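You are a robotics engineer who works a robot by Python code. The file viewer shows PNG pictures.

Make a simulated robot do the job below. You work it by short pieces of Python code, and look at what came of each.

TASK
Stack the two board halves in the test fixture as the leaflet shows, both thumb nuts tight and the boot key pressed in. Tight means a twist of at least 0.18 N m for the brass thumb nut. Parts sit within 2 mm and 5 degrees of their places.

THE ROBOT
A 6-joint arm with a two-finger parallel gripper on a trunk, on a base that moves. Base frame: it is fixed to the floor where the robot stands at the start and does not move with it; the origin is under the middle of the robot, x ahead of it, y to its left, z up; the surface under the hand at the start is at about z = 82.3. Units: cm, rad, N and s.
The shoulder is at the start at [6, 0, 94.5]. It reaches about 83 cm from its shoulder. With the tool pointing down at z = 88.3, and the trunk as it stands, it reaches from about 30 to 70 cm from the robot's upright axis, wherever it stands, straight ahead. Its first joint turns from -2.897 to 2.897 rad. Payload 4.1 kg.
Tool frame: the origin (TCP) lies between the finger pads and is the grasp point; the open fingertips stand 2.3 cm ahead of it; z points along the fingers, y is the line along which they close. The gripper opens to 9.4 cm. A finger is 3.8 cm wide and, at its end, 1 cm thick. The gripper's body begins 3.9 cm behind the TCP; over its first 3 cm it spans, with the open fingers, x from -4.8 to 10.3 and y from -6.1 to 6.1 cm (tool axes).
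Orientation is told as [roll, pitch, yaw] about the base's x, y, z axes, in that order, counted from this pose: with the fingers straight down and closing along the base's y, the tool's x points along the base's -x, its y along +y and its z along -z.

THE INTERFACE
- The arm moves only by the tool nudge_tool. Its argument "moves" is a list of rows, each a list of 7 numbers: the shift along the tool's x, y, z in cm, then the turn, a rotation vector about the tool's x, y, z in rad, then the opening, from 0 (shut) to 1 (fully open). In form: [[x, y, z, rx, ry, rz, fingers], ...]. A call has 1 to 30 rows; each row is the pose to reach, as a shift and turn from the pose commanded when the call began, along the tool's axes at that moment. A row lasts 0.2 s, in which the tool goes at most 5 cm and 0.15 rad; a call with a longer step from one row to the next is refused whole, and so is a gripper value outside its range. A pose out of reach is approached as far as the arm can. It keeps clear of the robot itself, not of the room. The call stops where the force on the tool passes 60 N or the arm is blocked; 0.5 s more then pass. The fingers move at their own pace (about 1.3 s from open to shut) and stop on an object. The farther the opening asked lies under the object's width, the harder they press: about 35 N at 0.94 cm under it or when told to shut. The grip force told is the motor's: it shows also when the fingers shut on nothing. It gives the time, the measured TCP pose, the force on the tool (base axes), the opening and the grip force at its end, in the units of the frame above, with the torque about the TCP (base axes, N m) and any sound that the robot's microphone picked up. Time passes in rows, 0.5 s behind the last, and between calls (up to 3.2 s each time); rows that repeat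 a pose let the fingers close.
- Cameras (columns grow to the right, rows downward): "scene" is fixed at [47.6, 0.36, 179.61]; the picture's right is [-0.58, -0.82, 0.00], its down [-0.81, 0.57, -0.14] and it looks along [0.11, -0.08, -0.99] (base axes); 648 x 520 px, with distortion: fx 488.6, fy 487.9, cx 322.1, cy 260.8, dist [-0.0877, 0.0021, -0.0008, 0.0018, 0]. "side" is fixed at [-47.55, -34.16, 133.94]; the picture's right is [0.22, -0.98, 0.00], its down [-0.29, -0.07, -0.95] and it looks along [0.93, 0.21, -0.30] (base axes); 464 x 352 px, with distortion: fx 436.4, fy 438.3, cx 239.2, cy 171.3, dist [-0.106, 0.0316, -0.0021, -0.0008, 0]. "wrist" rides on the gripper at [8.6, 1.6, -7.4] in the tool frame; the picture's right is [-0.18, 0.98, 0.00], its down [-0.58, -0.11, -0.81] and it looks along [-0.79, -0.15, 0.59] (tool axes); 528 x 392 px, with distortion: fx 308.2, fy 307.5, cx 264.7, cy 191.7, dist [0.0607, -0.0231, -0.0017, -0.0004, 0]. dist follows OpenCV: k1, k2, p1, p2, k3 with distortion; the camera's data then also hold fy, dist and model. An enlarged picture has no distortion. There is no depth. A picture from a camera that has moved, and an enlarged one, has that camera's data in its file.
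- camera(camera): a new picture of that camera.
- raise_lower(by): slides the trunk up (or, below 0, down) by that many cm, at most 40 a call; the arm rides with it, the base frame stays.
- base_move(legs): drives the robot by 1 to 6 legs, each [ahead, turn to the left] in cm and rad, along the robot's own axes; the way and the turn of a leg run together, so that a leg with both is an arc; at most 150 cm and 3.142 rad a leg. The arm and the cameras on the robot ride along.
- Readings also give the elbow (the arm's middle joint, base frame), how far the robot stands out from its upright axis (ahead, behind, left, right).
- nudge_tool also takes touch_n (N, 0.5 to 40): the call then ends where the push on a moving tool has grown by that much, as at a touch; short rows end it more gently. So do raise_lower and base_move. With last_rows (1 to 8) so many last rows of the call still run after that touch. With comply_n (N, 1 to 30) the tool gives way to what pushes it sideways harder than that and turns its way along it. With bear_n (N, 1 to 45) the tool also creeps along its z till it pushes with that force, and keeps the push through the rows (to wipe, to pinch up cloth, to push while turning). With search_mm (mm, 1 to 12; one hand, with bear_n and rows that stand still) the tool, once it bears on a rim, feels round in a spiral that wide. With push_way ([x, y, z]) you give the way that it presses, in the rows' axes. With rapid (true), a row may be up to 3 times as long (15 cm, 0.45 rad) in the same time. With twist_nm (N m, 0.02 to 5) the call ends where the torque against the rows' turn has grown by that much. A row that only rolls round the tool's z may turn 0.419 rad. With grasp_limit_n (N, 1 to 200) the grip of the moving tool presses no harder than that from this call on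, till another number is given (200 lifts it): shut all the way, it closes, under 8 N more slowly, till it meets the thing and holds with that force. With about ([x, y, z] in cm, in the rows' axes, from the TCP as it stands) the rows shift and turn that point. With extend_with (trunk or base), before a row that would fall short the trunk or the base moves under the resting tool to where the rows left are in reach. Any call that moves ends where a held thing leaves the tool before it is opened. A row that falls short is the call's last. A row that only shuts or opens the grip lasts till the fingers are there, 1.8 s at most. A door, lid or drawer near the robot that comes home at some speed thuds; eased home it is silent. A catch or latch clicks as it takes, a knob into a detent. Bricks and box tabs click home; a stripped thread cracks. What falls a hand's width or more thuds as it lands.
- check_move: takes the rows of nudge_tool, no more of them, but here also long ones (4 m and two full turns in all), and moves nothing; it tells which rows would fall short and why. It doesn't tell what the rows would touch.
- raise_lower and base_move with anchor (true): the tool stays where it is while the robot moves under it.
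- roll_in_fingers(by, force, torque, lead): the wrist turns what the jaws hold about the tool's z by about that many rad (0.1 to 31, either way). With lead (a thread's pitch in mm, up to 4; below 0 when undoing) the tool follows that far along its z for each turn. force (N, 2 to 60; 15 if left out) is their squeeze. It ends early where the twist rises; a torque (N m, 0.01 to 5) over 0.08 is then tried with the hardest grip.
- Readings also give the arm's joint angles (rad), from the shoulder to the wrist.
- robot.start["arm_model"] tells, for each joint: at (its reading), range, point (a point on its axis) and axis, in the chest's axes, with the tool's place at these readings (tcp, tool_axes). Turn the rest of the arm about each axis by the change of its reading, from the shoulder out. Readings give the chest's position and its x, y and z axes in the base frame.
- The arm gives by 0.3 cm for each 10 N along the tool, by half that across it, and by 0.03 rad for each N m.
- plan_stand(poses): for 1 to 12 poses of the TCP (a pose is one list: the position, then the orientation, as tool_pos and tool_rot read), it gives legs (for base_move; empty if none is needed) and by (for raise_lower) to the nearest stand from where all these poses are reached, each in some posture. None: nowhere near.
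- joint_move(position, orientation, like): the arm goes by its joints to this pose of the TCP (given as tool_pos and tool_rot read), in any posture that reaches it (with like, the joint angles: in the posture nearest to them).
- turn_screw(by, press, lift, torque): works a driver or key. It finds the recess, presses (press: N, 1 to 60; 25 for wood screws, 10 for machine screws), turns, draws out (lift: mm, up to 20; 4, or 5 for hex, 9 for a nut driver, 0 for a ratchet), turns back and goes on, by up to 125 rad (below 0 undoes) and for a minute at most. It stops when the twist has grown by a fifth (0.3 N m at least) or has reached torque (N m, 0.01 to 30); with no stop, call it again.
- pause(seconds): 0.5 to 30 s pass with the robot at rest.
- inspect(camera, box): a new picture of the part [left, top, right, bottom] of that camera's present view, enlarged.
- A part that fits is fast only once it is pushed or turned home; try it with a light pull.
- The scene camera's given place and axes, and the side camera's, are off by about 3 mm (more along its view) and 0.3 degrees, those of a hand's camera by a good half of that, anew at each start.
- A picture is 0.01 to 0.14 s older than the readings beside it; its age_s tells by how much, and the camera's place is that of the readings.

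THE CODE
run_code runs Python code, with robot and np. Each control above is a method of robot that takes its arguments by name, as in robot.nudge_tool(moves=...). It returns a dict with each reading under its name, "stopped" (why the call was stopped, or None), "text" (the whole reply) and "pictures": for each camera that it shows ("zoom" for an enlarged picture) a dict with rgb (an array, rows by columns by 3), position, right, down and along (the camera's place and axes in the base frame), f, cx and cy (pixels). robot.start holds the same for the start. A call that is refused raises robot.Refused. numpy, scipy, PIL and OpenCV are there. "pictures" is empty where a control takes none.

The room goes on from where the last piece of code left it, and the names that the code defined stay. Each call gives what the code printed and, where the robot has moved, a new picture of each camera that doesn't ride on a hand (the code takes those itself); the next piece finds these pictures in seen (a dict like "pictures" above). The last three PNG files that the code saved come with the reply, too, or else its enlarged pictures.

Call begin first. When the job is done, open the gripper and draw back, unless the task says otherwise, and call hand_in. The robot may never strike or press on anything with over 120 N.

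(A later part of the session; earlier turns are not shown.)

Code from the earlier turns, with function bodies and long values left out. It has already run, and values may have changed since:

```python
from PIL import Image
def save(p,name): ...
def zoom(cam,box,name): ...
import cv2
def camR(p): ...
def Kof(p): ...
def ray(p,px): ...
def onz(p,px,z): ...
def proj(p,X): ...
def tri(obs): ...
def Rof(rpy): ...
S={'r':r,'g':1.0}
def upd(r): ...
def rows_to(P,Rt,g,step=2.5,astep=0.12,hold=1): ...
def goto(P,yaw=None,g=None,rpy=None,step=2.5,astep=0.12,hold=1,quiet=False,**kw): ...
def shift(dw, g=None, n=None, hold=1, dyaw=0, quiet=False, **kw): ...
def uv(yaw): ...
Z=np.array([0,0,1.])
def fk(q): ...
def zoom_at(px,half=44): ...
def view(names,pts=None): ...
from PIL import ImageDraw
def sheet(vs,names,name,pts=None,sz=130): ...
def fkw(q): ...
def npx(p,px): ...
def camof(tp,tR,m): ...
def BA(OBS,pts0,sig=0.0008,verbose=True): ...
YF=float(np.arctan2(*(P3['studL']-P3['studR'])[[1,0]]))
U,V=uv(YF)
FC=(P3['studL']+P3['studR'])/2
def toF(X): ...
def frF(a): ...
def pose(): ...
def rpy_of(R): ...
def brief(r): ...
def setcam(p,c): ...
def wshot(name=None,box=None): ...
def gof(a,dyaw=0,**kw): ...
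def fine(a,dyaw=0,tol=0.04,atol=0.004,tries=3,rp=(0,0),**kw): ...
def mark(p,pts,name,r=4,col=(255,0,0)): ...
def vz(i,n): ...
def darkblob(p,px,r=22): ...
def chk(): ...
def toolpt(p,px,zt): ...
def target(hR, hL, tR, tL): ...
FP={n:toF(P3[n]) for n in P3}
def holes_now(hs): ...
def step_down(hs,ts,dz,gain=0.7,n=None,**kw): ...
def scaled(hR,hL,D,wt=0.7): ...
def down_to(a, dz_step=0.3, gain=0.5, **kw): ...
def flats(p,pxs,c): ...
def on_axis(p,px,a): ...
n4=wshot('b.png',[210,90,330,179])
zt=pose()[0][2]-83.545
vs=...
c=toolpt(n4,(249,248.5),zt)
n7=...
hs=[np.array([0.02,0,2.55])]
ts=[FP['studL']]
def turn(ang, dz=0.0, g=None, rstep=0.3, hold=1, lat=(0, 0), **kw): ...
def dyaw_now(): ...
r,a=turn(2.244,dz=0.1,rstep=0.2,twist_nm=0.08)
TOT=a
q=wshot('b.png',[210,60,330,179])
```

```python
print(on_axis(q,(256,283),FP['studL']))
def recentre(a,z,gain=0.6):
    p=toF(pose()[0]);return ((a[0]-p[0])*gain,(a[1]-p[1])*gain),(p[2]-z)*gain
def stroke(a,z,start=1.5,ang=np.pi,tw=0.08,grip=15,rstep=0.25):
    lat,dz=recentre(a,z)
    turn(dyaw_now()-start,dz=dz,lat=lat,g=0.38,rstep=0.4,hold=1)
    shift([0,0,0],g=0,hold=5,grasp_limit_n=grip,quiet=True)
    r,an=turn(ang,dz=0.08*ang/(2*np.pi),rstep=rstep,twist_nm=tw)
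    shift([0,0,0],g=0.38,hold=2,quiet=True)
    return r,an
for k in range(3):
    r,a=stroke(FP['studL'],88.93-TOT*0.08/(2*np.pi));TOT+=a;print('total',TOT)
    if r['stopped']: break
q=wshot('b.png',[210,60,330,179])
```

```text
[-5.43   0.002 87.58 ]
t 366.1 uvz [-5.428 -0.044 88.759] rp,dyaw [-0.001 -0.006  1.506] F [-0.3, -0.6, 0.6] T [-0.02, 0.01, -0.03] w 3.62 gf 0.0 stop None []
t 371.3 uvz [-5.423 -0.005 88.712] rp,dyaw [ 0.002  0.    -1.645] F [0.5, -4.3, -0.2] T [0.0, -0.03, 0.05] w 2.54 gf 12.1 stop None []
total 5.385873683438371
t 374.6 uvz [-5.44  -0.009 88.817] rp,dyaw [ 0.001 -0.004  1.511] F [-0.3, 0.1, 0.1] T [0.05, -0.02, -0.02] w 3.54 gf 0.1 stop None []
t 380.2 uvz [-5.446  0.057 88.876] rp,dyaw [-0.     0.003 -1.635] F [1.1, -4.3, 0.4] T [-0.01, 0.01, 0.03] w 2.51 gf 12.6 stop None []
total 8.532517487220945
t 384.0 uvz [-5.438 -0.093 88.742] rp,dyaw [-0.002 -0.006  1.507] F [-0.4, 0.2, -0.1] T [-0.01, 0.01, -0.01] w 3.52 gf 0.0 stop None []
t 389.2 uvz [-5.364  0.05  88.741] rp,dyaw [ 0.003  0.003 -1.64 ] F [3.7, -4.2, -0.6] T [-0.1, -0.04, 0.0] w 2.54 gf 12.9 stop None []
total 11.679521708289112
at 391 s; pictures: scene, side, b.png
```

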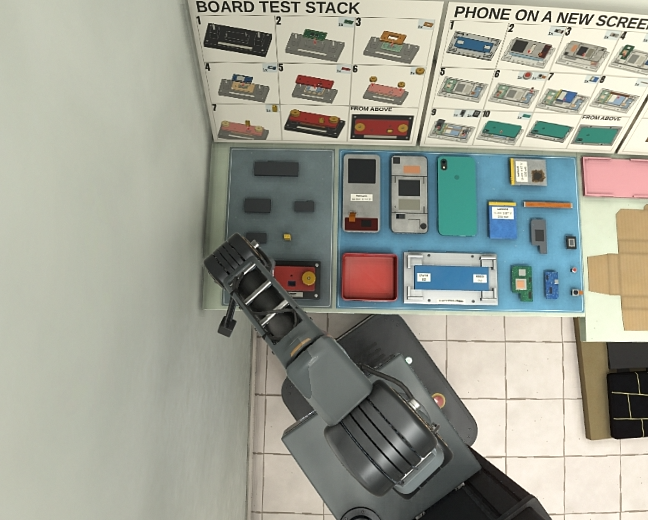

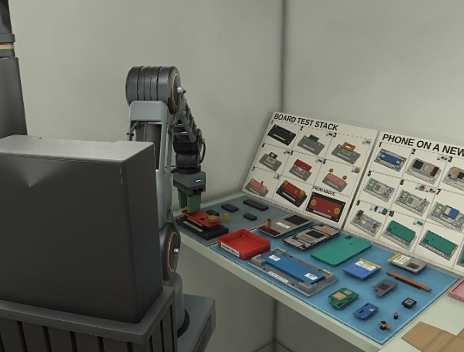

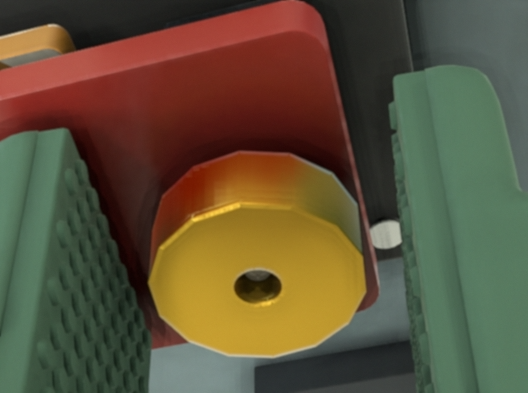

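```python
print(on_axis(q,(258,286),FP['studL']))
for k in range(6):
    r,a=stroke(FP['studL'],88.98-TOT*0.08/(2*np.pi),rstep=0.2);TOT+=a;print('total',TOT)
    if r['stopped']: break
q=wshot('b.png',[210,60,330,179])
```

```text
[-5.406 -0.004 87.469]
t 392.9 uvz [-5.502 -0.162 88.7  ] rp,dyaw [ 0.001 -0.004  1.516] F [-0.4, -0.5, 0.3] T [0.01, -0.01, -0.01] w 3.53 gf 0.1 stop None []
t 398.7 uvz [-5.464  0.097 88.793] rp,dyaw [ 0.     0.002 -1.632] F [1.9, -5.9, 0.5] T [-0.1, -0.08, 0.01] w 2.53 gf 12.7 stop None []
total 14.817556531804147
t 402.4 uvz [-5.402 -0.193 88.761] rp,dyaw [-0.005 -0.006  1.505] F [0.8, 0.1, -0.2] T [0.0, -0.02, -0.02] w 3.54 gf 0.0 stop None []
t 409.0 uvz [-5.384 -0.006 88.76 ] rp,dyaw [ 0.005 -0.004 -1.637] F [6.0, -3.0, 0.3] T [-0.08, -0.12, 0.02] w 2.56 gf 12.9 stop None []
total 17.95922658117126
t 412.7 uvz [-5.478 -0.187 88.736] rp,dyaw [-0.001 -0.001  1.506] F [0.6, -0.5, 0.6] T [-0.02, 0.0, -0.01] w 3.54 gf 0.1 stop None []
t 419.6 uvz [-5.408 -0.162 88.712] rp,dyaw [-0.002  0.005 -1.646] F [-1.4, -2.9, 0.7] T [-0.01, -0.01, 0.01] w 2.35 gf 13.9 stop None []
total 21.1080111033029
t 423.0 uvz [-5.465 -0.046 88.676] rp,dyaw [-0.002 -0.008  1.497] F [0.4, 0.5, 0.1] T [0.03, -0.02, -0.01] w 3.55 gf 0.1 stop None []
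t 429.0 uvz [-5.424  0.035 88.671] rp,dyaw [ 0.004  0.    -1.649] F [0.4, -4.4, 0.2] T [-0.07, -0.05, 0.03] w 2.37 gf 13.4 stop None []
total 24.254611119315516
t 432.7 uvz [-5.454 -0.036 88.676] rp,dyaw [-0.    -0.005  1.51 ] F [-0.1, -0.3, -0.4] T [-0.03, 0.0, 0.01] w 3.54 gf 0.1 stop None []
t 437.1 uvz [-5.419 -0.009 88.671] rp,dyaw [-0.    -0.002  0.433] F [-0.2, 0.2, 0.6] T [0.02, -0.03, -0.08] w 2.36 gf 12.1 stop stopped in row 6: the torque grew by the amount asked; the commanded pose is now the measured one []
total 25.330610540992996
at 438 s; pictures: scene, side, b.png
```

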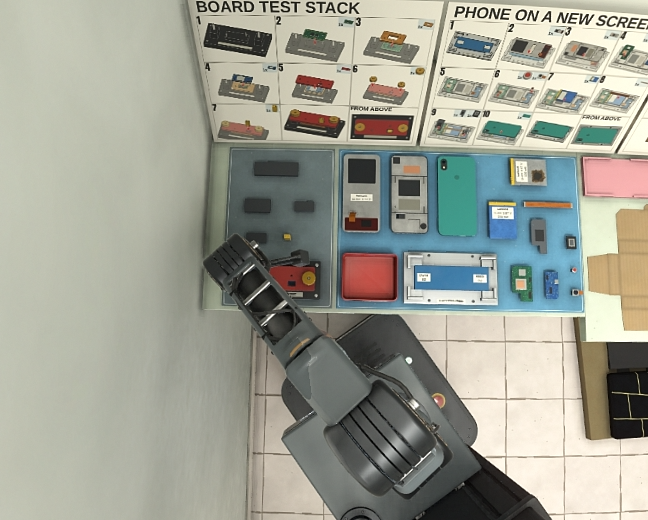

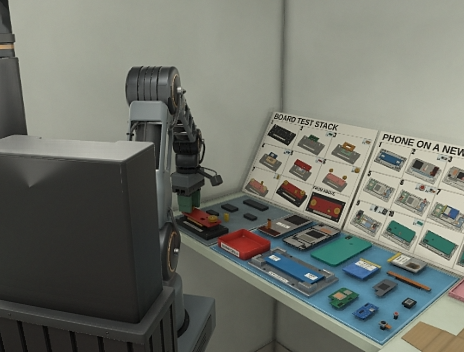

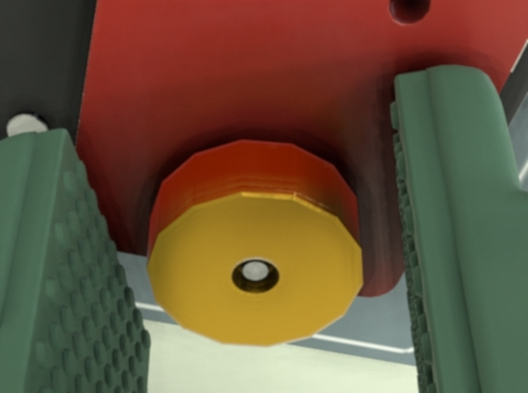

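```python
c=on_axis(q,(255.5,275),FP['studL']);print(c)
ph=flats(q,[(243,193),(293,196),(337,218),(361,253),(361,288),(336,323),(293,343),(243,345),(194,332),(160,302),(147,265),(160,230),(195,205)],c)
step=2*np.pi/14
y=ph+step*round((0.9-ph)/step);print(y)
def tq(n=6):
    T=[];F=[]
    for i in range(n):
        r=upd(robot.pause(seconds=0.5));T.append(r['ft_torque']);F.append(r['mean force'])
    return np.mean(T,0),np.mean(F,0)
lat,dz=recentre(FP['studL'],88.7)
turn(dyaw_now()-y,dz=dz,lat=lat,g=0.38,hold=2)
print('free',tq(8))
shift([0,0,0],g=0,hold=6,grasp_limit_n=40)
print('gripped',tq())
for k in range(4):
    r,a=turn(0.02,rstep=0.005,hold=1,twist_nm=0.15);T,F=tq(5);print('  ',a,T,F)
    if T[2]>0.15 or r['stopped']: break
```

```text
[-5.422 -0.003 87.184]
[  21.1   -3.9  -31.   -59.2  -85.2 -115.1 -143.6 -172.4  157.1  126.1   97.2   71.3   46.6] [1.28 1.3  1.3  1.3  1.32 1.34 1.34 1.29 1.3  1.28 1.31 1.33 1.3 ] vertex phase -0.10333939365825759 0.47023897219777944
0.7942585073673976
t 439.2 uvz [-5.419 -0.009 88.671] rp,dyaw [-0.001 -0.002  0.796] F [1.2, -0.1, 0.2] T [-0.02, 0.02, 0.0] w 3.56 gf 0.0 stop None [('mean force', [0.35, 0.23, 0.28])]
free (array([0.01 , 0.001, 0.017]), array([-0.034, -0.005, -0.189]))
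t 445.2 uvz [-5.419 -0.009 88.671] rp,dyaw [-0.001 -0.002  0.793] F [-0.7, -0.6, 0.6] T [-0.04, -0.02, 0.0] w 2.46 gf 35.1 stop None [('mean force', [-0.71, -0.19, 0.15])]
gripped (array([0.007, 0.028, 0.   ]), array([-1.013, -0.047,  0.105]))
t 450.2 uvz [-5.419 -0.009 88.671] rp,dyaw [-0.001 -0.002  0.779] F [-0.6, 0.4, -0.3] T [0.0, 0.01, 0.04] w 2.46 gf 35.3 stop None []
   0.014000014916456749 [ 0.008 -0.002  0.034] [-0.452 -0.288  0.124]
t 453.8 uvz [-5.371 -0.06  88.612] rp,dyaw [ 0.001 -0.002  0.756] F [-0.9, 0.1, -3.1] T [0.02, 0.04, 0.05] w 2.46 gf 35.3 stop None []
   0.02100323004937321 [ 0.024 -0.02   0.022] [-0.95  -0.448 -2.962]
t 457.4 uvz [-5.419 -0.009 88.671] rp,dyaw [-0.001 -0.002  0.739] F [-0.9, 0.4, 1.0] T [0.0, -0.02, 0.05] w 2.46 gf 35.1 stop None []
   0.01700001937085638 [ 0.002 -0.018  0.028] [-0.652 -0.384  0.06 ]
t 461.0 uvz [-5.483 -0.062 88.712] rp,dyaw [-0.002 -0.002  0.718] F [0.1, 0.0, -3.1] T [0.01, 0.03, 0.06] w 2.46 gf 35.0 stop None []
   0.020998375672491854 [ 0.004 -0.016  0.03 ] [-0.55  -0.706 -3.03 ]
at 464 s; pictures: scene, side
```

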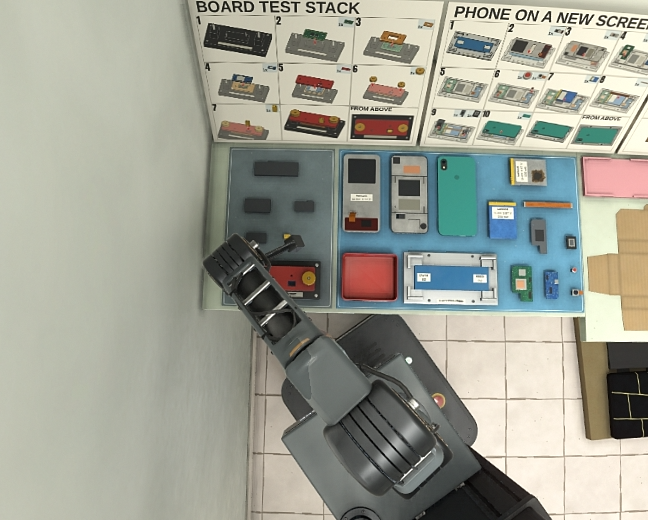

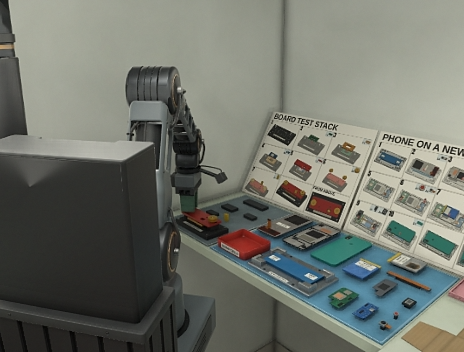

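```python
for k in range(8):
    r,a=turn(0.1,rstep=0.0125,hold=1,twist_nm=0.15);T,F=tq(4);print('  ',a,T,F)
    if T[2]>0.13 or r['stopped']: break
q=wshot('b.png',[210,60,330,179])
```

```text
t 465.4 uvz [-5.419 -0.009 88.671] rp,dyaw [-0.    -0.002  0.618] F [-0.9, -0.6, -0.4] T [-0.02, 0.0, 0.09] w 2.46 gf 34.5 stop None []
   0.0980001220630089 [ 0.005 -0.013  0.028] [-0.38  -0.172  0.073]
t 469.7 uvz [-5.419 -0.009 88.671] rp,dyaw [-0.    -0.002  0.519] F [-0.3, -0.2, 0.2] T [0.02, 0.01, 0.13] w 2.46 gf 35.3 stop None []
   0.09900013729332269 [0.013 0.008 0.028] [-0.49  -0.303 -0.06 ]
t 474.1 uvz [-5.419 -0.009 88.671] rp,dyaw [-0.    -0.002  0.419] F [-1.7, 0.2, -2.4] T [-0.04, -0.03, 0.08] w 2.46 gf 34.8 stop None []
   0.0980001421772334 [-0.007 -0.037  0.058] [-0.968 -0.393 -2.625]
t 478.9 uvz [-5.419 -0.009 88.671] rp,dyaw [ 0.    -0.002  0.32 ] F [-0.7, -0.9, -2.8] T [-0.01, 0.04, 0.14] w 2.46 gf 35.1 stop None []
   0.09600013982647049 [0.007 0.    0.035] [-0.93  -0.35  -3.263]
t 483.6 uvz [-5.479 -0.066 88.671] rp,dyaw [ 0.    -0.002  0.222] F [-1.0, -0.5, -2.7] T [0.01, -0.01, 0.1] w 2.46 gf 35.1 stop None []
   0.09400013479381997 [ 0.002 -0.015  0.062] [-0.913 -0.28  -3.17 ]
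t 488.7 uvz [-5.459 -0.047 88.671] rp,dyaw [-0.    -0.     0.121] F [-1.6, 0.1, 0.3] T [-0.03, -0.05, 0.11] w 2.46 gf 35.4 stop None []
   0.09780753624251393 [-0.013 -0.055  0.013] [-0.995 -0.375 -0.015]
t 494.6 uvz [-5.463 -0.002 88.671] rp,dyaw [-0.003 -0.001  0.017] F [-1.1, -1.0, -0.8] T [0.01, 0.0, 0.08] w 2.46 gf 34.6 stop None []
   0.09899686047936829 [ 0.005 -0.01   0.045] [-0.875 -0.227 -0.205]
t 500.1 uvz [-5.432 -0.013 88.712] rp,dyaw [-0.003  0.    -0.079] F [3.3, -0.4, -3.2] T [-0.02, 0.02, 0.12] w 2.46 gf 35.0 stop None []
   0.0954082221544672 [ 0.007 -0.005  0.038] [ 3.142 -0.43  -3.185]
at 502 s; pictures: scene, side, b.png
```

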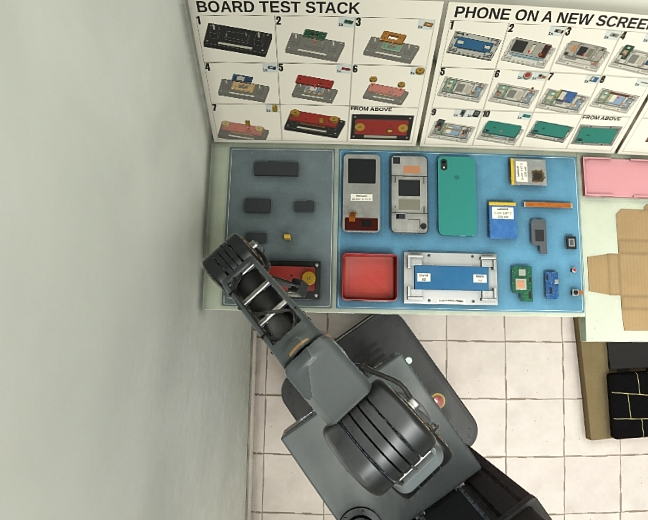

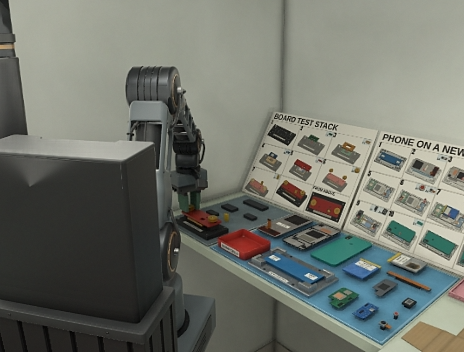

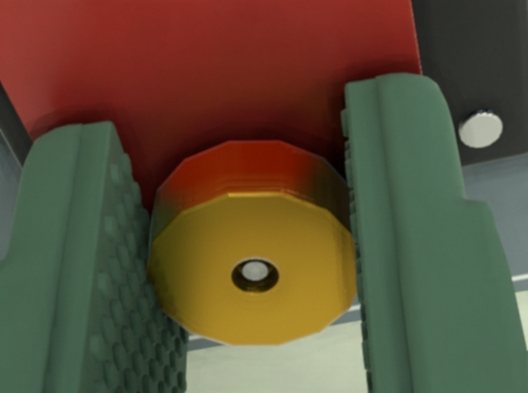

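```python
r,a=turn(1.4,dz=0.018,rstep=0.05,hold=0,twist_nm=0.22);print(a);print(r['text'])
print(tq(2))
q=wshot('b.png',[210,60,330,179])
```

```text
t 509.2 uvz [-5.404  0.078 88.795] rp,dyaw [ 0.002 -0.006 -1.479] F [3.9, -4.7, -0.3] T [-0.16, 0.02, 0.21] w 2.34 gf 35.0 stop None []
1.3974091151841683
time: 509.2
tool_pos: [63.05, 5.32, 88.64]
tool_rot: [0.0, -0.005, -0.541]
wrist_force: [3.9, -4.7, -0.3]
ft_torque: [-0.16, 0.02, 0.21]
grip_width: 2.34
gripper_force: 35.0
joint angles: [-0.127, 0.276, 0.0, 1.93, -0.003, 0.93, 0.67]
elbow: [34.0, 1.36, 123.83]
joints allow a turn about the tool's z of: [2.269, -3.665]
trunk travel left (down, up): [-37.5, 21.5]
robot x, y, heading: [16.54, -0.16, 0.003]
stands out: [52.0, 26.0, 28.2, 26.8]
chest position: [16.02, -0.0, 94.45]
chest axes: [[1.0, 0.0014, -0.0006], [-0.0014, 1.0, 0.0003], [0.0006, -0.0003, 1.0]]
(array([-0.115,  0.   ,  0.09 ]), array([ 4.1  , -4.35 ,  0.075]))
at 510 s; pictures: scene, side, b.png
```

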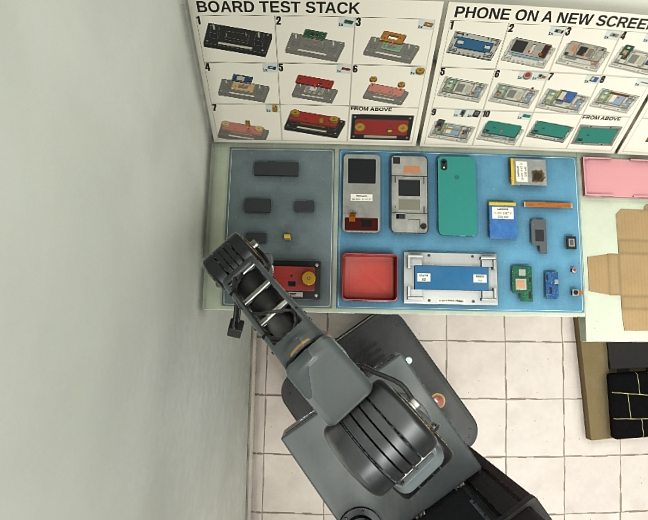

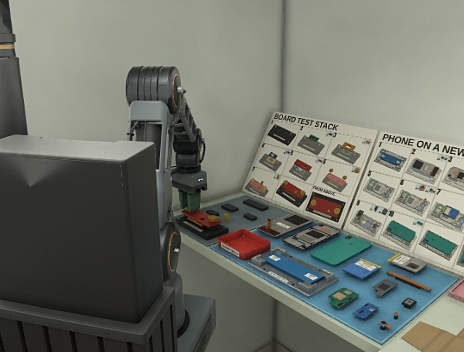

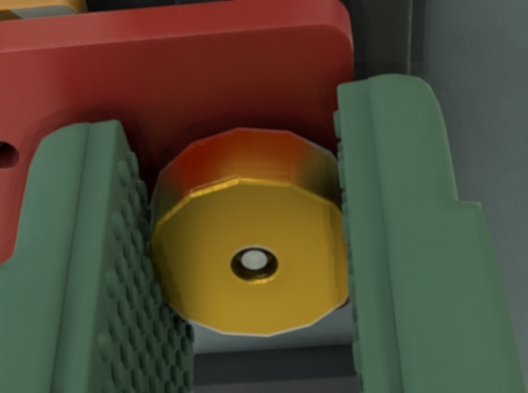

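```python
from scipy.ndimage import map_coordinates
from scipy.optimize import minimize
def nutfit(p,a,z0=87.2,name=None,Rv=1.302):
    im=cv2.GaussianBlur(p['rgb'].astype(np.float32),(0,0),1.0)
    gx=np.stack([cv2.Sobel(im[...,c],cv2.CV_32F,1,0) for c in range(3)]);gy=np.stack([cv2.Sobel(im[...,c],cv2.CV_32F,0,1) for c in range(3)])
    gm=np.sqrt((gx**2+gy**2).sum(0));gm=np.sqrt(gm)
    t=np.linspace(0,1,9)[:-1]
    def outline(x):
        an=x[2]+np.arange(15)*2*np.pi/14;P=np.c_[x[0]+x[3]*np.cos(an),x[1]+x[3]*np.sin(an)]
        Q=(P[:-1,None]*(1-t[None,:,None])+P[1:,None]*t[None,:,None]).reshape(-1,2)
        return proj(p,FC+Q[:,:1]*U+Q[:,1:]*V+z0*Z)
    def cost(x):
        o=outline(x);return -map_coordinates(gm,[o[:,1],o[:,0]],order=1,mode='nearest').mean()
    best=[]
    for ph in np.arange(6)*2*np.pi/14/6:
        cands=[(cost([a[0]+dx,a[1]+dy,ph,Rv]),dx,dy) for dx in np.arange(-0.15,0.151,0.03) for dy in np.arange(-0.15,0.151,0.03)]
        _,dx,dy=min(cands);x0=np.array([a[0]+dx,a[1]+dy,ph,Rv])
        s=minimize(cost,x0,method='Nelder-Mead',options=dict(initial_simplex=np.vstack([x0,x0+np.diag([.02,.02,.04,.01])]),xatol=1e-3,fatol=1e-3));best.append((s.fun,s.x))
    f,x=min(best,key=lambda b:b[0]);x[2]=x[2]%(2*np.pi/14)
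    if name:
        I=Image.fromarray(p['rgb']);d=ImageDraw.Draw(I)
        for o in outline(x)[::8]: d.ellipse([o[0]-1.5,o[1]-1.5,o[0]+1.5,o[1]+1.5],fill=(0,0,255))
        I.save(name)
    return x,f
shift([0,0,0],g=0.38,hold=3)
NB=[205,85,335,182]
q=wshot(None,NB);x1=nutfit(q,FP['studL'],name='a.png');print(x1)
y=x1[0][2]+step*round((1.2-x1[0][2])/step)
lat,dz=recentre(FP['studL'],88.65)
turn(dyaw_now()-y,dz=dz,lat=lat,g=0.38,hold=2)
q=wshot(None,NB);print(nutfit(q,FP['studL'],name='b.png'))
```

```text
t 512.8 uvz [-5.431  0.042 88.593] rp,dyaw [ 0.     0.003 -1.481] F [-0.5, -0.5, -0.5] T [0.02, 0.0, 0.04] w 3.6 gf 0.0 stop None [('mean force', [0.19, -0.14, -0.16])]
(array([-5.412, -0.031,  0.28 ,  1.318]), np.float64(-14.39404582977295))
t 515.1 uvz [-5.443 -0.104 88.736] rp,dyaw [-0.002 -0.001  1.172] F [0.3, 0.1, -0.1] T [0.03, 0.02, 0.02] w 3.6 gf 0.2 stop None [('mean force', [0.38, 0.56, 0.37])]
(array([-5.38 , -0.026,  0.268,  1.31 ]), np.float64(-12.407958984375))
at 515 s; pictures: scene, side, a.png, b.png
```

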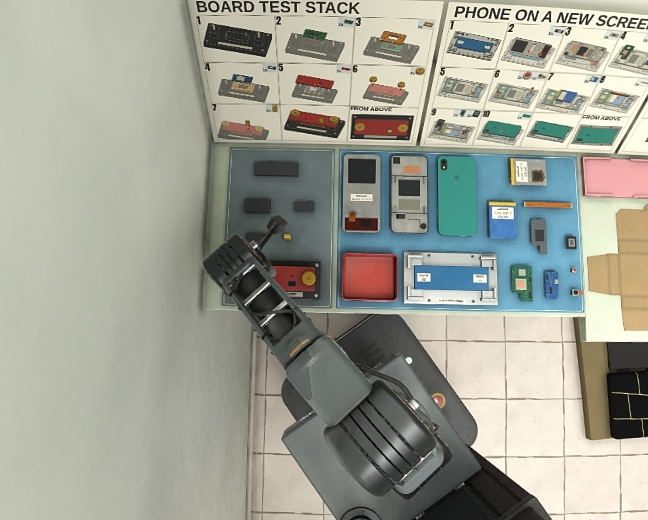

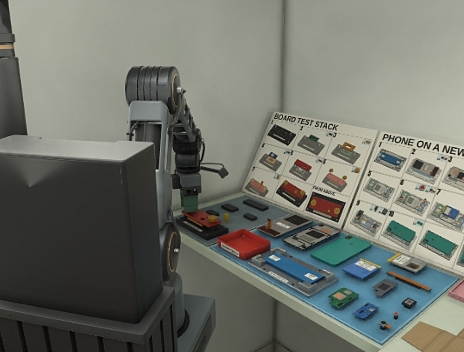

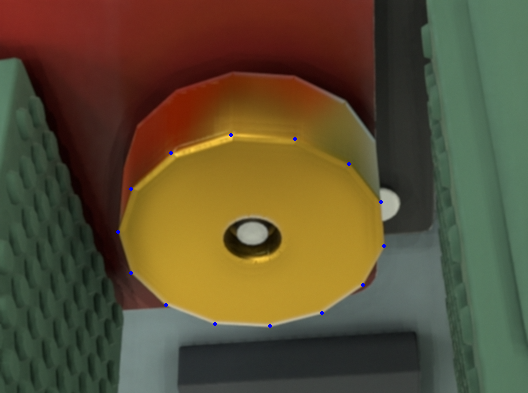

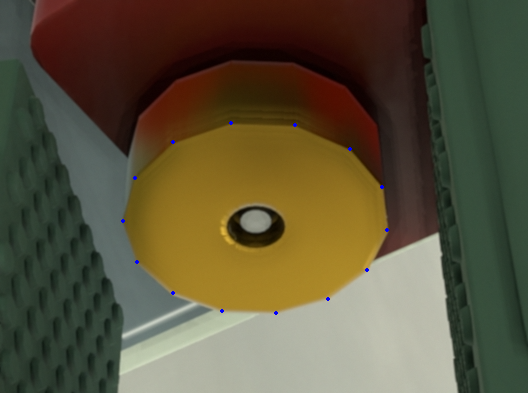

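```python
def test_turn(a,ang=0.2,z=88.62,tw=0.3,rstep=0.05,nsub=2):
    q=wshot(None,NB);x0=nutfit(q,a)[0]
    y=x0[2]+step*round((dyaw_now()-x0[2])/step)
    lat,dz=recentre(a,z,0.5)
    turn(dyaw_now()-y,dz=dz,lat=lat,g=0.38,hold=1)
    shift([0,0,0],g=0,hold=6,grasp_limit_n=200)
    tot=0
    for k in range(nsub):
        r,an=turn(ang/nsub,rstep=rstep,hold=0,twist_nm=tw);tot+=an
        if r['stopped']: break
    shift([0,0,0],g=0.38,hold=3,quiet=True)
    q=wshot(None,NB);x1=nutfit(q,a,name='a.png')[0]
    d=(x0[2]-x1[2]+0.1)%step-0.1
    print('fingers',round(tot,3),'nut',round(d,3));return tot,d
test_turn(FP['studL']);test_turn(FP['studL']);
```

```text
t 515.6 uvz [-5.423 -0.006 88.741] rp,dyaw [-0.001 -0.001  1.17 ] F [-0.2, -0.4, 0.1] T [0.01, 0.02, -0.03] w 3.6 gf 0.1 stop None []
t 517.6 uvz [-5.399 -0.031 88.712] rp,dyaw [-0.    -0.002  1.17 ] F [-2.8, -1.1, -1.1] T [0.02, 0.02, 0.02] w 2.48 gf 34.9 stop None [('mean force', [-1.75, -1.03, 0.01])]
t 518.5 uvz [-5.404  0.076 88.758] rp,dyaw [-0.001  0.     1.067] F [-3.2, -2.3, 0.0] T [0.01, 0.01, 0.02] w 2.41 gf 35.2 stop None []
t 519.1 uvz [-5.41   0.022 88.758] rp,dyaw [ 0.001 -0.     0.963] F [-3.1, -2.4, -0.1] T [0.0, -0.01, -0.07] w 2.35 gf 35.5 stop None []
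fingers 0.207 nut 0.007
t 521.4 uvz [-5.454  0.006 88.671] rp,dyaw [-0.003 -0.001  1.181] F [0.0, -0.5, 0.0] T [0.04, 0.0, 0.05] w 3.54 gf 0.0 stop None []
t 523.3 uvz [-5.43  -0.019 88.671] rp,dyaw [-0.002 -0.002  1.179] F [-2.9, -0.5, 0.8] T [0.02, 0.04, 0.03] w 2.43 gf 35.1 stop None [('mean force', [-2.22, -0.6, -0.01])]
t 524.1 uvz [-5.391 -0.04  88.535] rp,dyaw [ 0.005 -0.003  1.076] F [-2.5, -2.3, -0.3] T [-0.04, 0.01, 0.07] w 2.41 gf 35.6 stop None []
t 524.7 uvz [-5.417 -0.055 88.613] rp,dyaw [-0.002 -0.005  0.979] F [-0.2, 0.5, 1.1] T [-0.02, 0.03, -0.14] w 2.35 gf 34.8 stop None []
fingers 0.2 nut -0.003
at 526 s; pictures: scene, side, a.png
```

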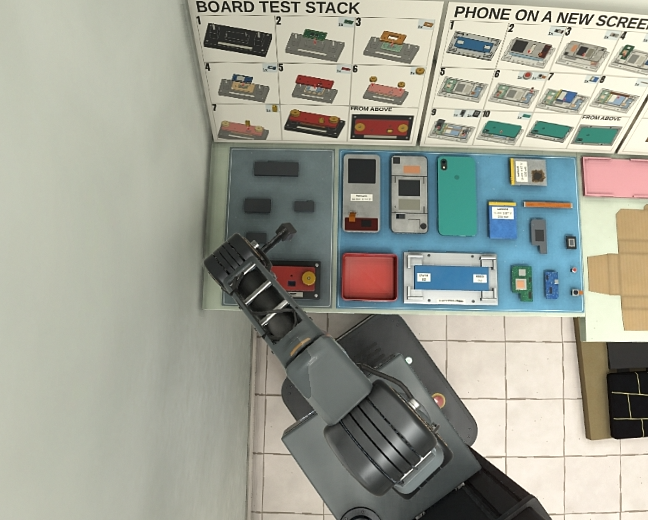

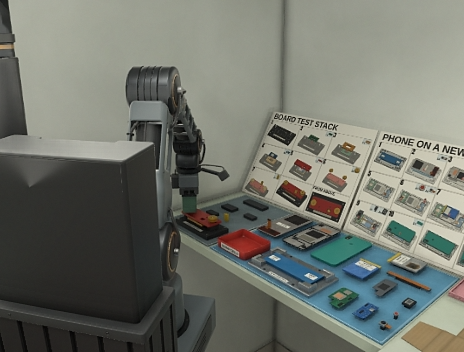

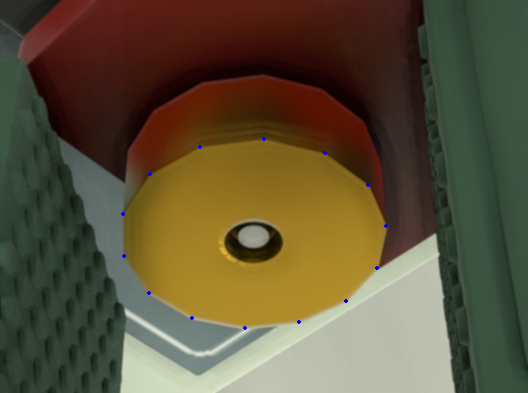

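```python
q=wshot(None,NB);x0=nutfit(q,FP['studL'])[0];print(x0)
y=x0[2]+step*round((1.2-x0[2])/step)
lat,dz=recentre(FP['studL'],88.6,0.5)
turn(dyaw_now()-y,dz=dz,lat=lat,g=0.38,hold=1)
r=upd(robot.roll_in_fingers(by=2.4,force=35,torque=0.25,lead=0.8));print(r['text']);brief(r)
S['g']=r['grip_width']/9.4
q=wshot(None,NB);x1=nutfit(q,FP['studL'],name='a.png')[0];print(x1)
```

```text
[-5.448 -0.068  0.28   1.315]
t 526.8 uvz [-5.454 -0.058 88.589] rp,dyaw [-0.002 -0.007  1.178] F [-0.2, 0.0, 0.1] T [-0.03, -0.01, 0.02] w 3.56 gf 0.1 stop None []
time: 539.0
tool_pos: [62.93, 5.31, 88.4]
tool_rot: [-0.002, -0.005, 1.675]
wrist_force: [-0.7, -0.1, 0.6]
mean force: [0.02, 0.01, 0.2]
ft_torque: [-0.01, -0.02, 0.0]
grip_width: 3.9
gripper_force: 0.0
joint angles: [-0.126, 0.279, 0.0, 1.934, 0.007, 0.927, -1.553]
elbow: [33.94, 1.65, 123.44]
trunk travel left (down, up): [-37.5, 21.5]
robot x, y, heading: [16.54, -0.16, 0.003]
stands out: [52.0, 25.9, 28.2, 26.8]
chest position: [15.96, 0.01, 94.51]
chest axes: [[1.0, 0.0016, 0.0], [-0.0016, 1.0, -0.0001], [0.0, 0.0001, 1.0]]
fingers rolled: 0.297
strokes: 2
stopped: the twist at the wrist rose to the torque asked for
t 539.0 uvz [-5.406 -0.067 88.554] rp,dyaw [-0.001 -0.006  0.738] F [-0.7, -0.1, 0.6] T [-0.01, -0.02, 0.0] w 3.9 gf 0.0 stop the twist at the wrist rose to the torque asked for [('mean force', [0.02, 0.01, 0.2])]
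[-5.452 -0.092  0.115  1.321]
at 539 s; pictures: scene, side, a.png
```

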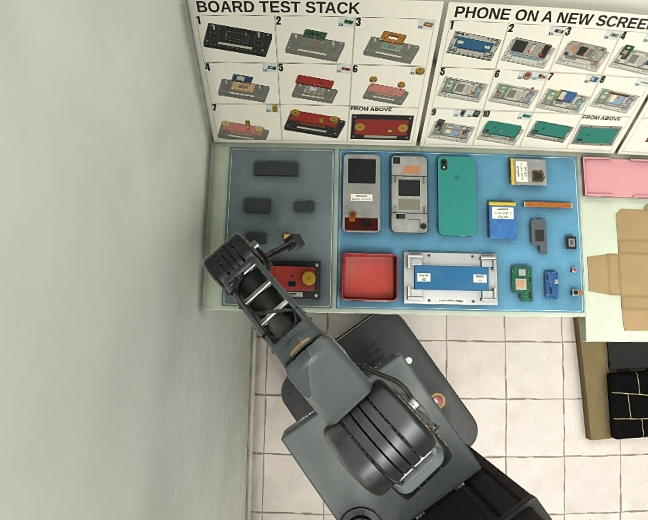

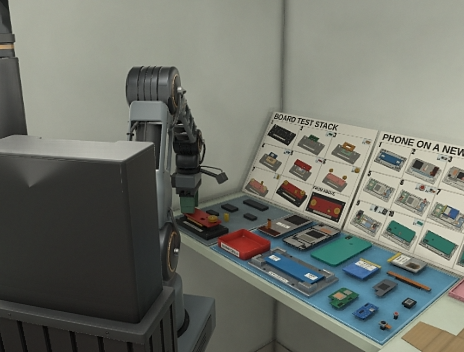

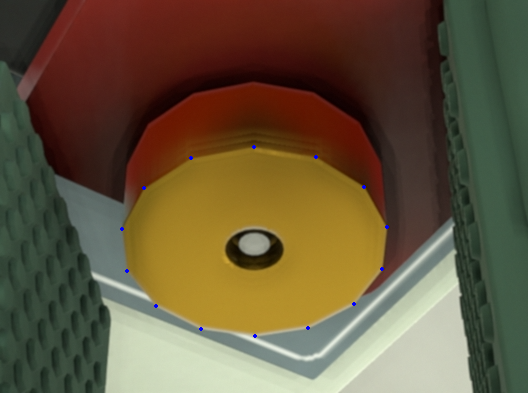

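```python
shift([0,0,3],g=0.4,hold=0)
gof([5.42,0,91.5],dyaw=1.2,hold=1)
gof([5.42,0,90.0],dyaw=1.2,hold=1,step=0.6)
down_to([5.42,0,88.65],dz_step=0.6,touch_n=4)
q=wshot(None,NB);x0=nutfit(q,FP['studR'],name='a.png')[0];print(x0)
y=x0[2]+step*round((1.2-x0[2])/step)
lat,dz=recentre(FP['studR'],88.63,0.5)
turn(dyaw_now()-y,dz=dz,lat=lat,g=0.38,hold=1)
r=upd(robot.roll_in_fingers(by=4,force=35,torque=0.25,lead=0.8));print(r['text']);brief(r)
S['g']=r['grip_width']/9.4
q=wshot(None,NB);x1=nutfit(q,FP['studR'],name='b.png')[0];print(x1)
```

```text
t 540.0 uvz [-5.372 -0.068 91.678] rp,dyaw [-0.004 -0.004  0.738] F [0.4, 0.5, -0.4] T [-0.02, -0.04, -0.02] w 3.68 gf 0.1 stop None []
t 541.4 uvz [ 5.375  0.055 91.328] rp,dyaw [-0.003 -0.005  1.195] F [0.2, 0.6, 0.0] T [0.02, -0.01, -0.05] w 3.68 gf 0.0 stop None []
t 542.3 uvz [ 5.447 -0.07  89.978] rp,dyaw [ 0.007 -0.001  1.202] F [-0.6, 0.1, -0.1] T [0.0, -0.01, 0.02] w 3.68 gf 0.0 stop None []
t 545.6 uvz [ 5.41  -0.014 88.617] rp,dyaw [0.006 0.    1.202] F [0.3, 0.2, -0.5] T [0.02, -0.01, -0.01] w 3.68 gf 0.0 stop None []
[ 5.328 -0.081  0.218  1.308]
t 546.7 uvz [ 5.427  0.027 88.632] rp,dyaw [ 0.008 -0.001  1.116] F [-0.4, -0.2, 0.8] T [0.01, -0.02, -0.03] w 3.63 gf 0.1 stop None []
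time: 563.0
tool_pos: [56.59, -3.36, 88.69]
tool_rot: [-0.002, 0.002, -0.526]
wrist_force: [0.0, 1.1, 0.1]
mean force: [-0.06, -0.07, -0.05]
ft_torque: [0.01, 0.02, 0.02]
grip_width: 3.71
gripper_force: 0.0
joint angles: [0.099, 0.099, 0.0, 2.171, -0.002, 0.873, 0.428]
elbow: [28.51, -0.52, 124.92]
trunk travel left (down, up): [-37.5, 21.5]
robot x, y, heading: [16.54, -0.16, 0.003]
stands out: [45.5, 25.9, 28.2, 26.8]
chest position: [15.96, 0.01, 94.51]
chest axes: [[1.0, 0.0016, 0.0], [-0.0016, 1.0, -0.0001], [0.0, 0.0001, 1.0]]
fingers rolled: 3.264
strokes: 3
stopped: the twist at the wrist rose to the torque asked for
t 563.0 uvz [ 5.378  0.028 88.617] rp,dyaw [-0.002  0.001 -1.463] F [0.0, 1.1, 0.1] T [0.01, 0.02, 0.02] w 3.71 gf 0.0 stop the twist at the wrist rose to the torque asked for [('mean force', [-0.06, -0.07, -0.05])]
[5.392 0.112 0.381 1.328]
at 563 s; pictures: scene, side, a.png, b.png
```

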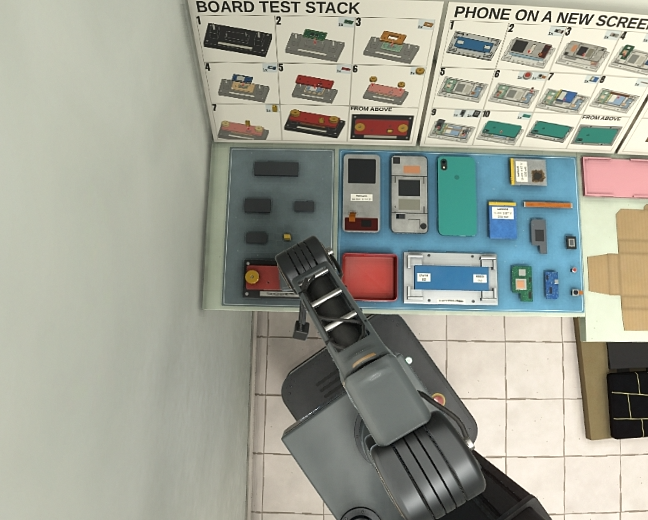

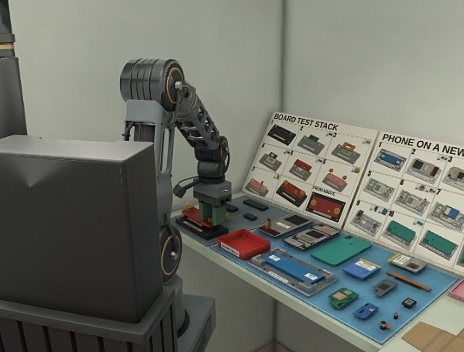

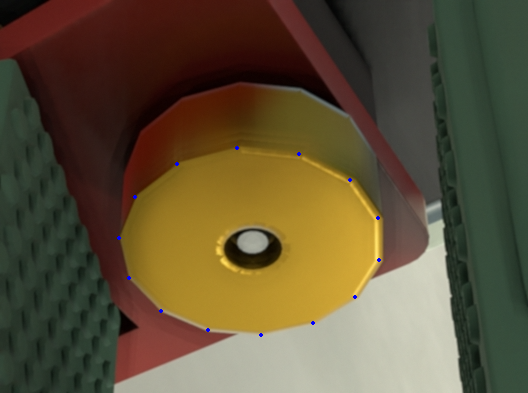

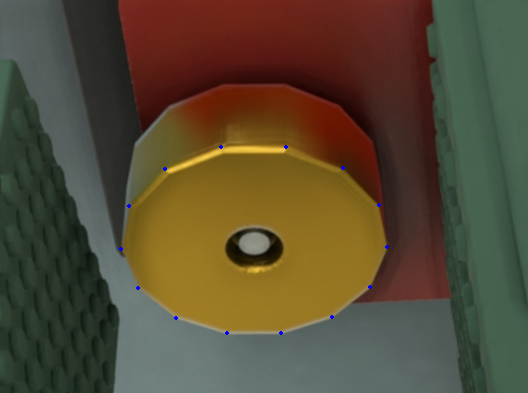

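```python
def pose():
    r=S['r'];p,R=fk(r['joint angles']);A=np.array(r['chest axes']).T;Uu,_,Vt=np.linalg.svd(A);A=Uu@Vt
    return np.array(r['chest position'])+A@p,A@R
def brief(r):
    p,R=pose();e=rpy_of(R)
    print('t',r['time'],'uvz',toF(p),'rp,dyaw',np.array([e[0],e[1],e[2]-YF]),'F',r['wrist_force'],'T',r['ft_torque'],'w',r['grip_width'],'gf',r['gripper_force'],'stop',r['stopped'],[(k,v) for k,v in r.items() if 'sound' in k or 'mean' in k or 'heard' in k])
def proof(a,tw=0.2,ang=0.44,rstep=0.04,y0=0.6,z=88.62,z0=87.25):
    q=wshot(None,NB);x0=nutfit(q,a,z0)[0]
    y=x0[2]+step*round((y0-x0[2])/step)
    lat,dz=recentre(a,z,0.5)
    turn(dyaw_now()-y,dz=dz,lat=lat,g=0.38,hold=1)
    q=wshot(None,NB);x0=nutfit(q,a,z0)[0]
    shift([0,0,0],g=0,hold=7,grasp_limit_n=200)
    r,an=turn(ang,rstep=rstep,hold=0,twist_nm=tw)
    shift([0,0,0],g=0.38,hold=3,quiet=True)
    q=wshot(None,NB);x1=nutfit(q,a,z0,name='a.png')[0]
    d=(x0[2]-x1[2]+0.05)%step-0.05
    print('fingers',round(an,3),'nut',round(d,3),x0,x1);return r
proof(FP['studR']);
```

```text
t 564.8 uvz [ 5.347 -0.025 88.539] rp,dyaw [0.    0.002 0.382] F [-0.3, 0.1, 0.3] T [-0.02, 0.0, 0.0] w 3.61 gf 0.1 stop None []
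t 567.0 uvz [ 5.337  0.011 88.535] rp,dyaw [-0.002  0.001  0.382] F [1.8, -0.7, 0.5] T [-0.03, 0.02, 0.04] w 2.49 gf 34.8 stop None [('mean force', [0.98, -0.22, -0.01])]
t 569.6 uvz [ 5.346  0.006 88.539] rp,dyaw [-0.002  0.001  0.098] F [0.6, -0.6, 0.3] T [-0.01, 0.02, -0.18] w 2.31 gf 35.2 stop stopped in row 9: the torque grew by the amount asked; the commanded pose is now the measured one []
fingers 0.284 nut 0.001 [5.331 0.009 0.375 1.313] [ 5.365 -0.009  0.374  1.312]
at 571 s; pictures: scene, side, a.png
```

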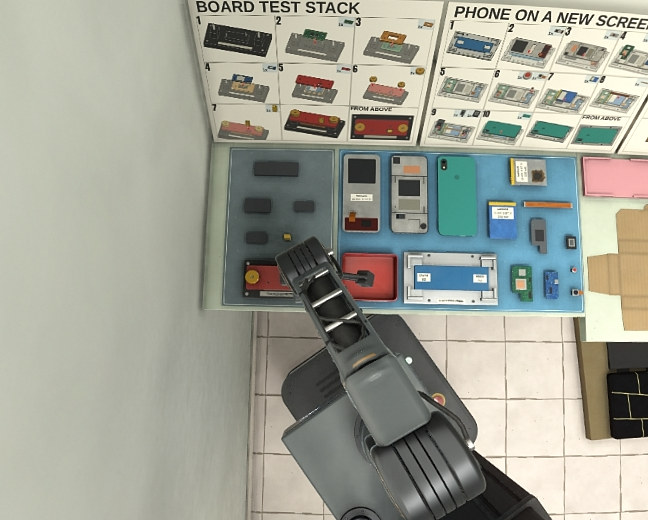

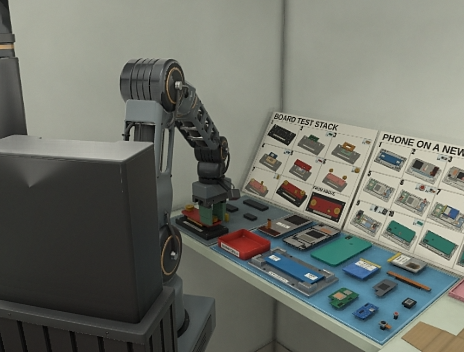

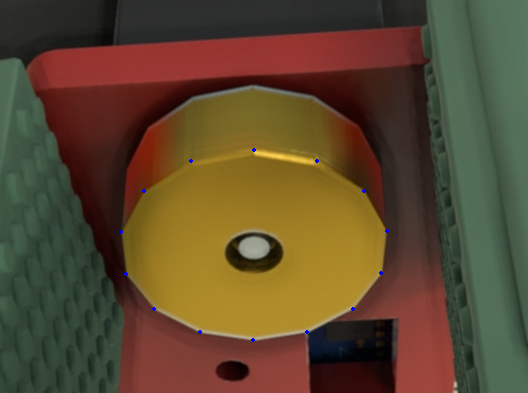

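```python
shift([0,0,3],g=0.4,hold=0)
gof([-5.42,0,91.5],dyaw=0.6,hold=1)
gof([-5.42,0,90.0],dyaw=0.6,hold=1,step=0.6)
down_to([-5.42,0,88.65],dz_step=0.6,touch_n=4)
proof(FP['studL'],tw=0.22,ang=0.66,z0=87.2);
```

```text
t 572.2 uvz [ 5.27  -0.065 91.641] rp,dyaw [-0.003  0.001  0.106] F [0.3, 0.0, 0.5] T [-0.02, 0.0, 0.01] w 4.03 gf 0.1 stop None []
t 573.6 uvz [-5.384  0.034 91.285] rp,dyaw [0.005 0.003 0.598] F [-0.6, 0.1, -1.2] T [0.01, 0.0, -0.01] w 3.73 gf 0.1 stop None []
t 574.7 uvz [-5.403 -0.029 89.973] rp,dyaw [-0.006 -0.003  0.596] F [0.3, -0.2, -0.4] T [-0.01, 0.03, -0.01] w 3.73 gf 0.1 stop None []
t 578.7 uvz [-5.422 -0.01  88.59 ] rp,dyaw [-0.006 -0.003  0.595] F [-0.1, 0.0, -0.8] T [0.02, 0.0, -0.03] w 3.73 gf 0.0 stop None []
t 579.8 uvz [-5.455  0.007 88.59 ] rp,dyaw [-0.008 -0.002  0.567] F [-1.1, 0.4, -0.5] T [0.01, 0.0, -0.02] w 3.61 gf 0.1 stop None []
t 581.8 uvz [-5.452 -0.04  88.554] rp,dyaw [-0.001 -0.004  0.568] F [-0.2, 0.4, 0.7] T [0.02, 0.03, 0.0] w 2.42 gf 34.4 stop None [('mean force', [0.08, -0.4, 0.33])]
t 584.4 uvz [-5.47  -0.022 88.564] rp,dyaw [-0.002 -0.005  0.368] F [0.0, 0.5, 0.3] T [-0.04, -0.01, -0.01] w 2.39 gf 35.1 stop stopped in row 7: the torque grew by the amount asked; the commanded pose is now the measured one []
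fingers 0.2 nut 0.239 [-5.499 -0.017  0.111  1.317] [-5.47  -0.007  0.321  1.311]
at 586 s; pictures: scene, side, a.png
```

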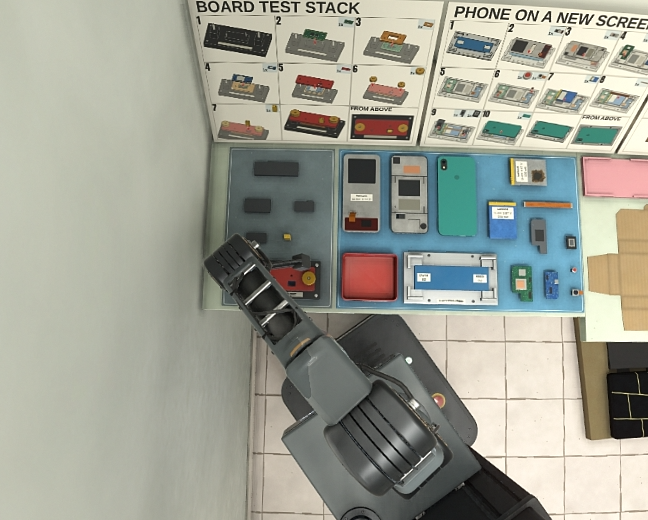

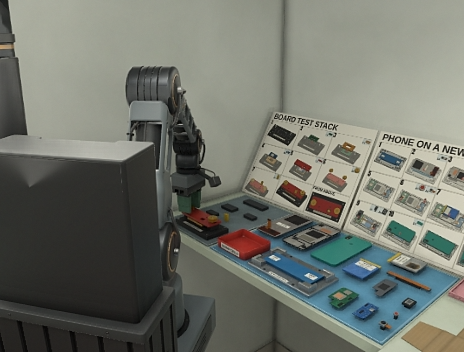

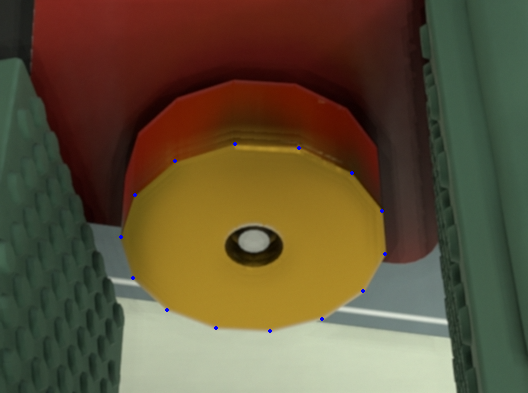

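```python
def tighten(a,torque,by,z0):
    q=wshot(None,NB);x0=nutfit(q,a,z0)[0]
    y=x0[2]+step*round((1.2-x0[2])/step)
    lat,dz=recentre(a,88.6,0.5)
    turn(dyaw_now()-y,dz=dz,lat=lat,g=0.38,hold=1)
    r=upd(robot.roll_in_fingers(by=by,force=35,torque=torque,lead=0.8));print(r['text'].split('\n')[-4:]);brief(r)
    S['g']=r['grip_width']/9.4
    q=wshot(None,NB);x1=nutfit(q,a,z0,name='b.png')[0];print(x0,x1,(x0[2]-x1[2])%step)
    return r
r=tighten(FP['studL'],0.3,2.3,87.2)
proof(FP['studL'],tw=0.22,ang=0.66,z0=87.2);
```

```text
t 586.8 uvz [-5.448  0.034 88.67 ] rp,dyaw [-0.003 -0.005  1.22 ] F [-0.5, 0.0, -0.3] T [0.0, -0.02, 0.03] w 3.59 gf 0.1 stop None []
['chest axes: [[1.0, 0.0016, 0.0], [-0.0016, 1.0, -0.0001], [0.0, 0.0001, 1.0]]', 'fingers rolled: 0.646', 'strokes: 2', 'stopped: the twist at the wrist rose to the torque asked for']
t 601.2 uvz [-5.398  0.065 88.588] rp,dyaw [ 0.001 -0.003  1.035] F [0.3, 0.4, -0.5] T [0.01, -0.01, -0.02] w 3.66 gf 0.0 stop the twist at the wrist rose to the torque asked for [('mean force', [-0.21, 0.34, 0.11])]
[-5.471 -0.007  0.322  1.312] [-5.42   0.015  0.315  1.307] 0.006749120391045638
t 602.5 uvz [-5.482  0.034 88.588] rp,dyaw [-0.001 -0.002  0.767] F [1.0, -1.3, -0.5] T [0.0, 0.01, 0.01] w 3.6 gf 0.1 stop None []
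t 604.7 uvz [-5.477  0.025 88.588] rp,dyaw [-0.001 -0.002  0.767] F [-0.5, 0.1, 0.3] T [0.01, -0.07, -0.02] w 2.46 gf 34.9 stop None [('mean force', [-0.2, 0.02, 0.09])]
t 608.0 uvz [-5.496 -0.012 88.67 ] rp,dyaw [ 0.    -0.002  0.363] F [0.0, -0.1, 0.5] T [0.01, 0.03, -0.15] w 2.3 gf 35.1 stop stopped in row 12: the torque grew by the amount asked; the commanded pose is now the measured one []
fingers 0.404 nut 0.018 [-5.529 -0.018  0.324  1.319] [-5.512 -0.005  0.306  1.32 ]
at 609 s; pictures: scene, side, b.png, a.png
```

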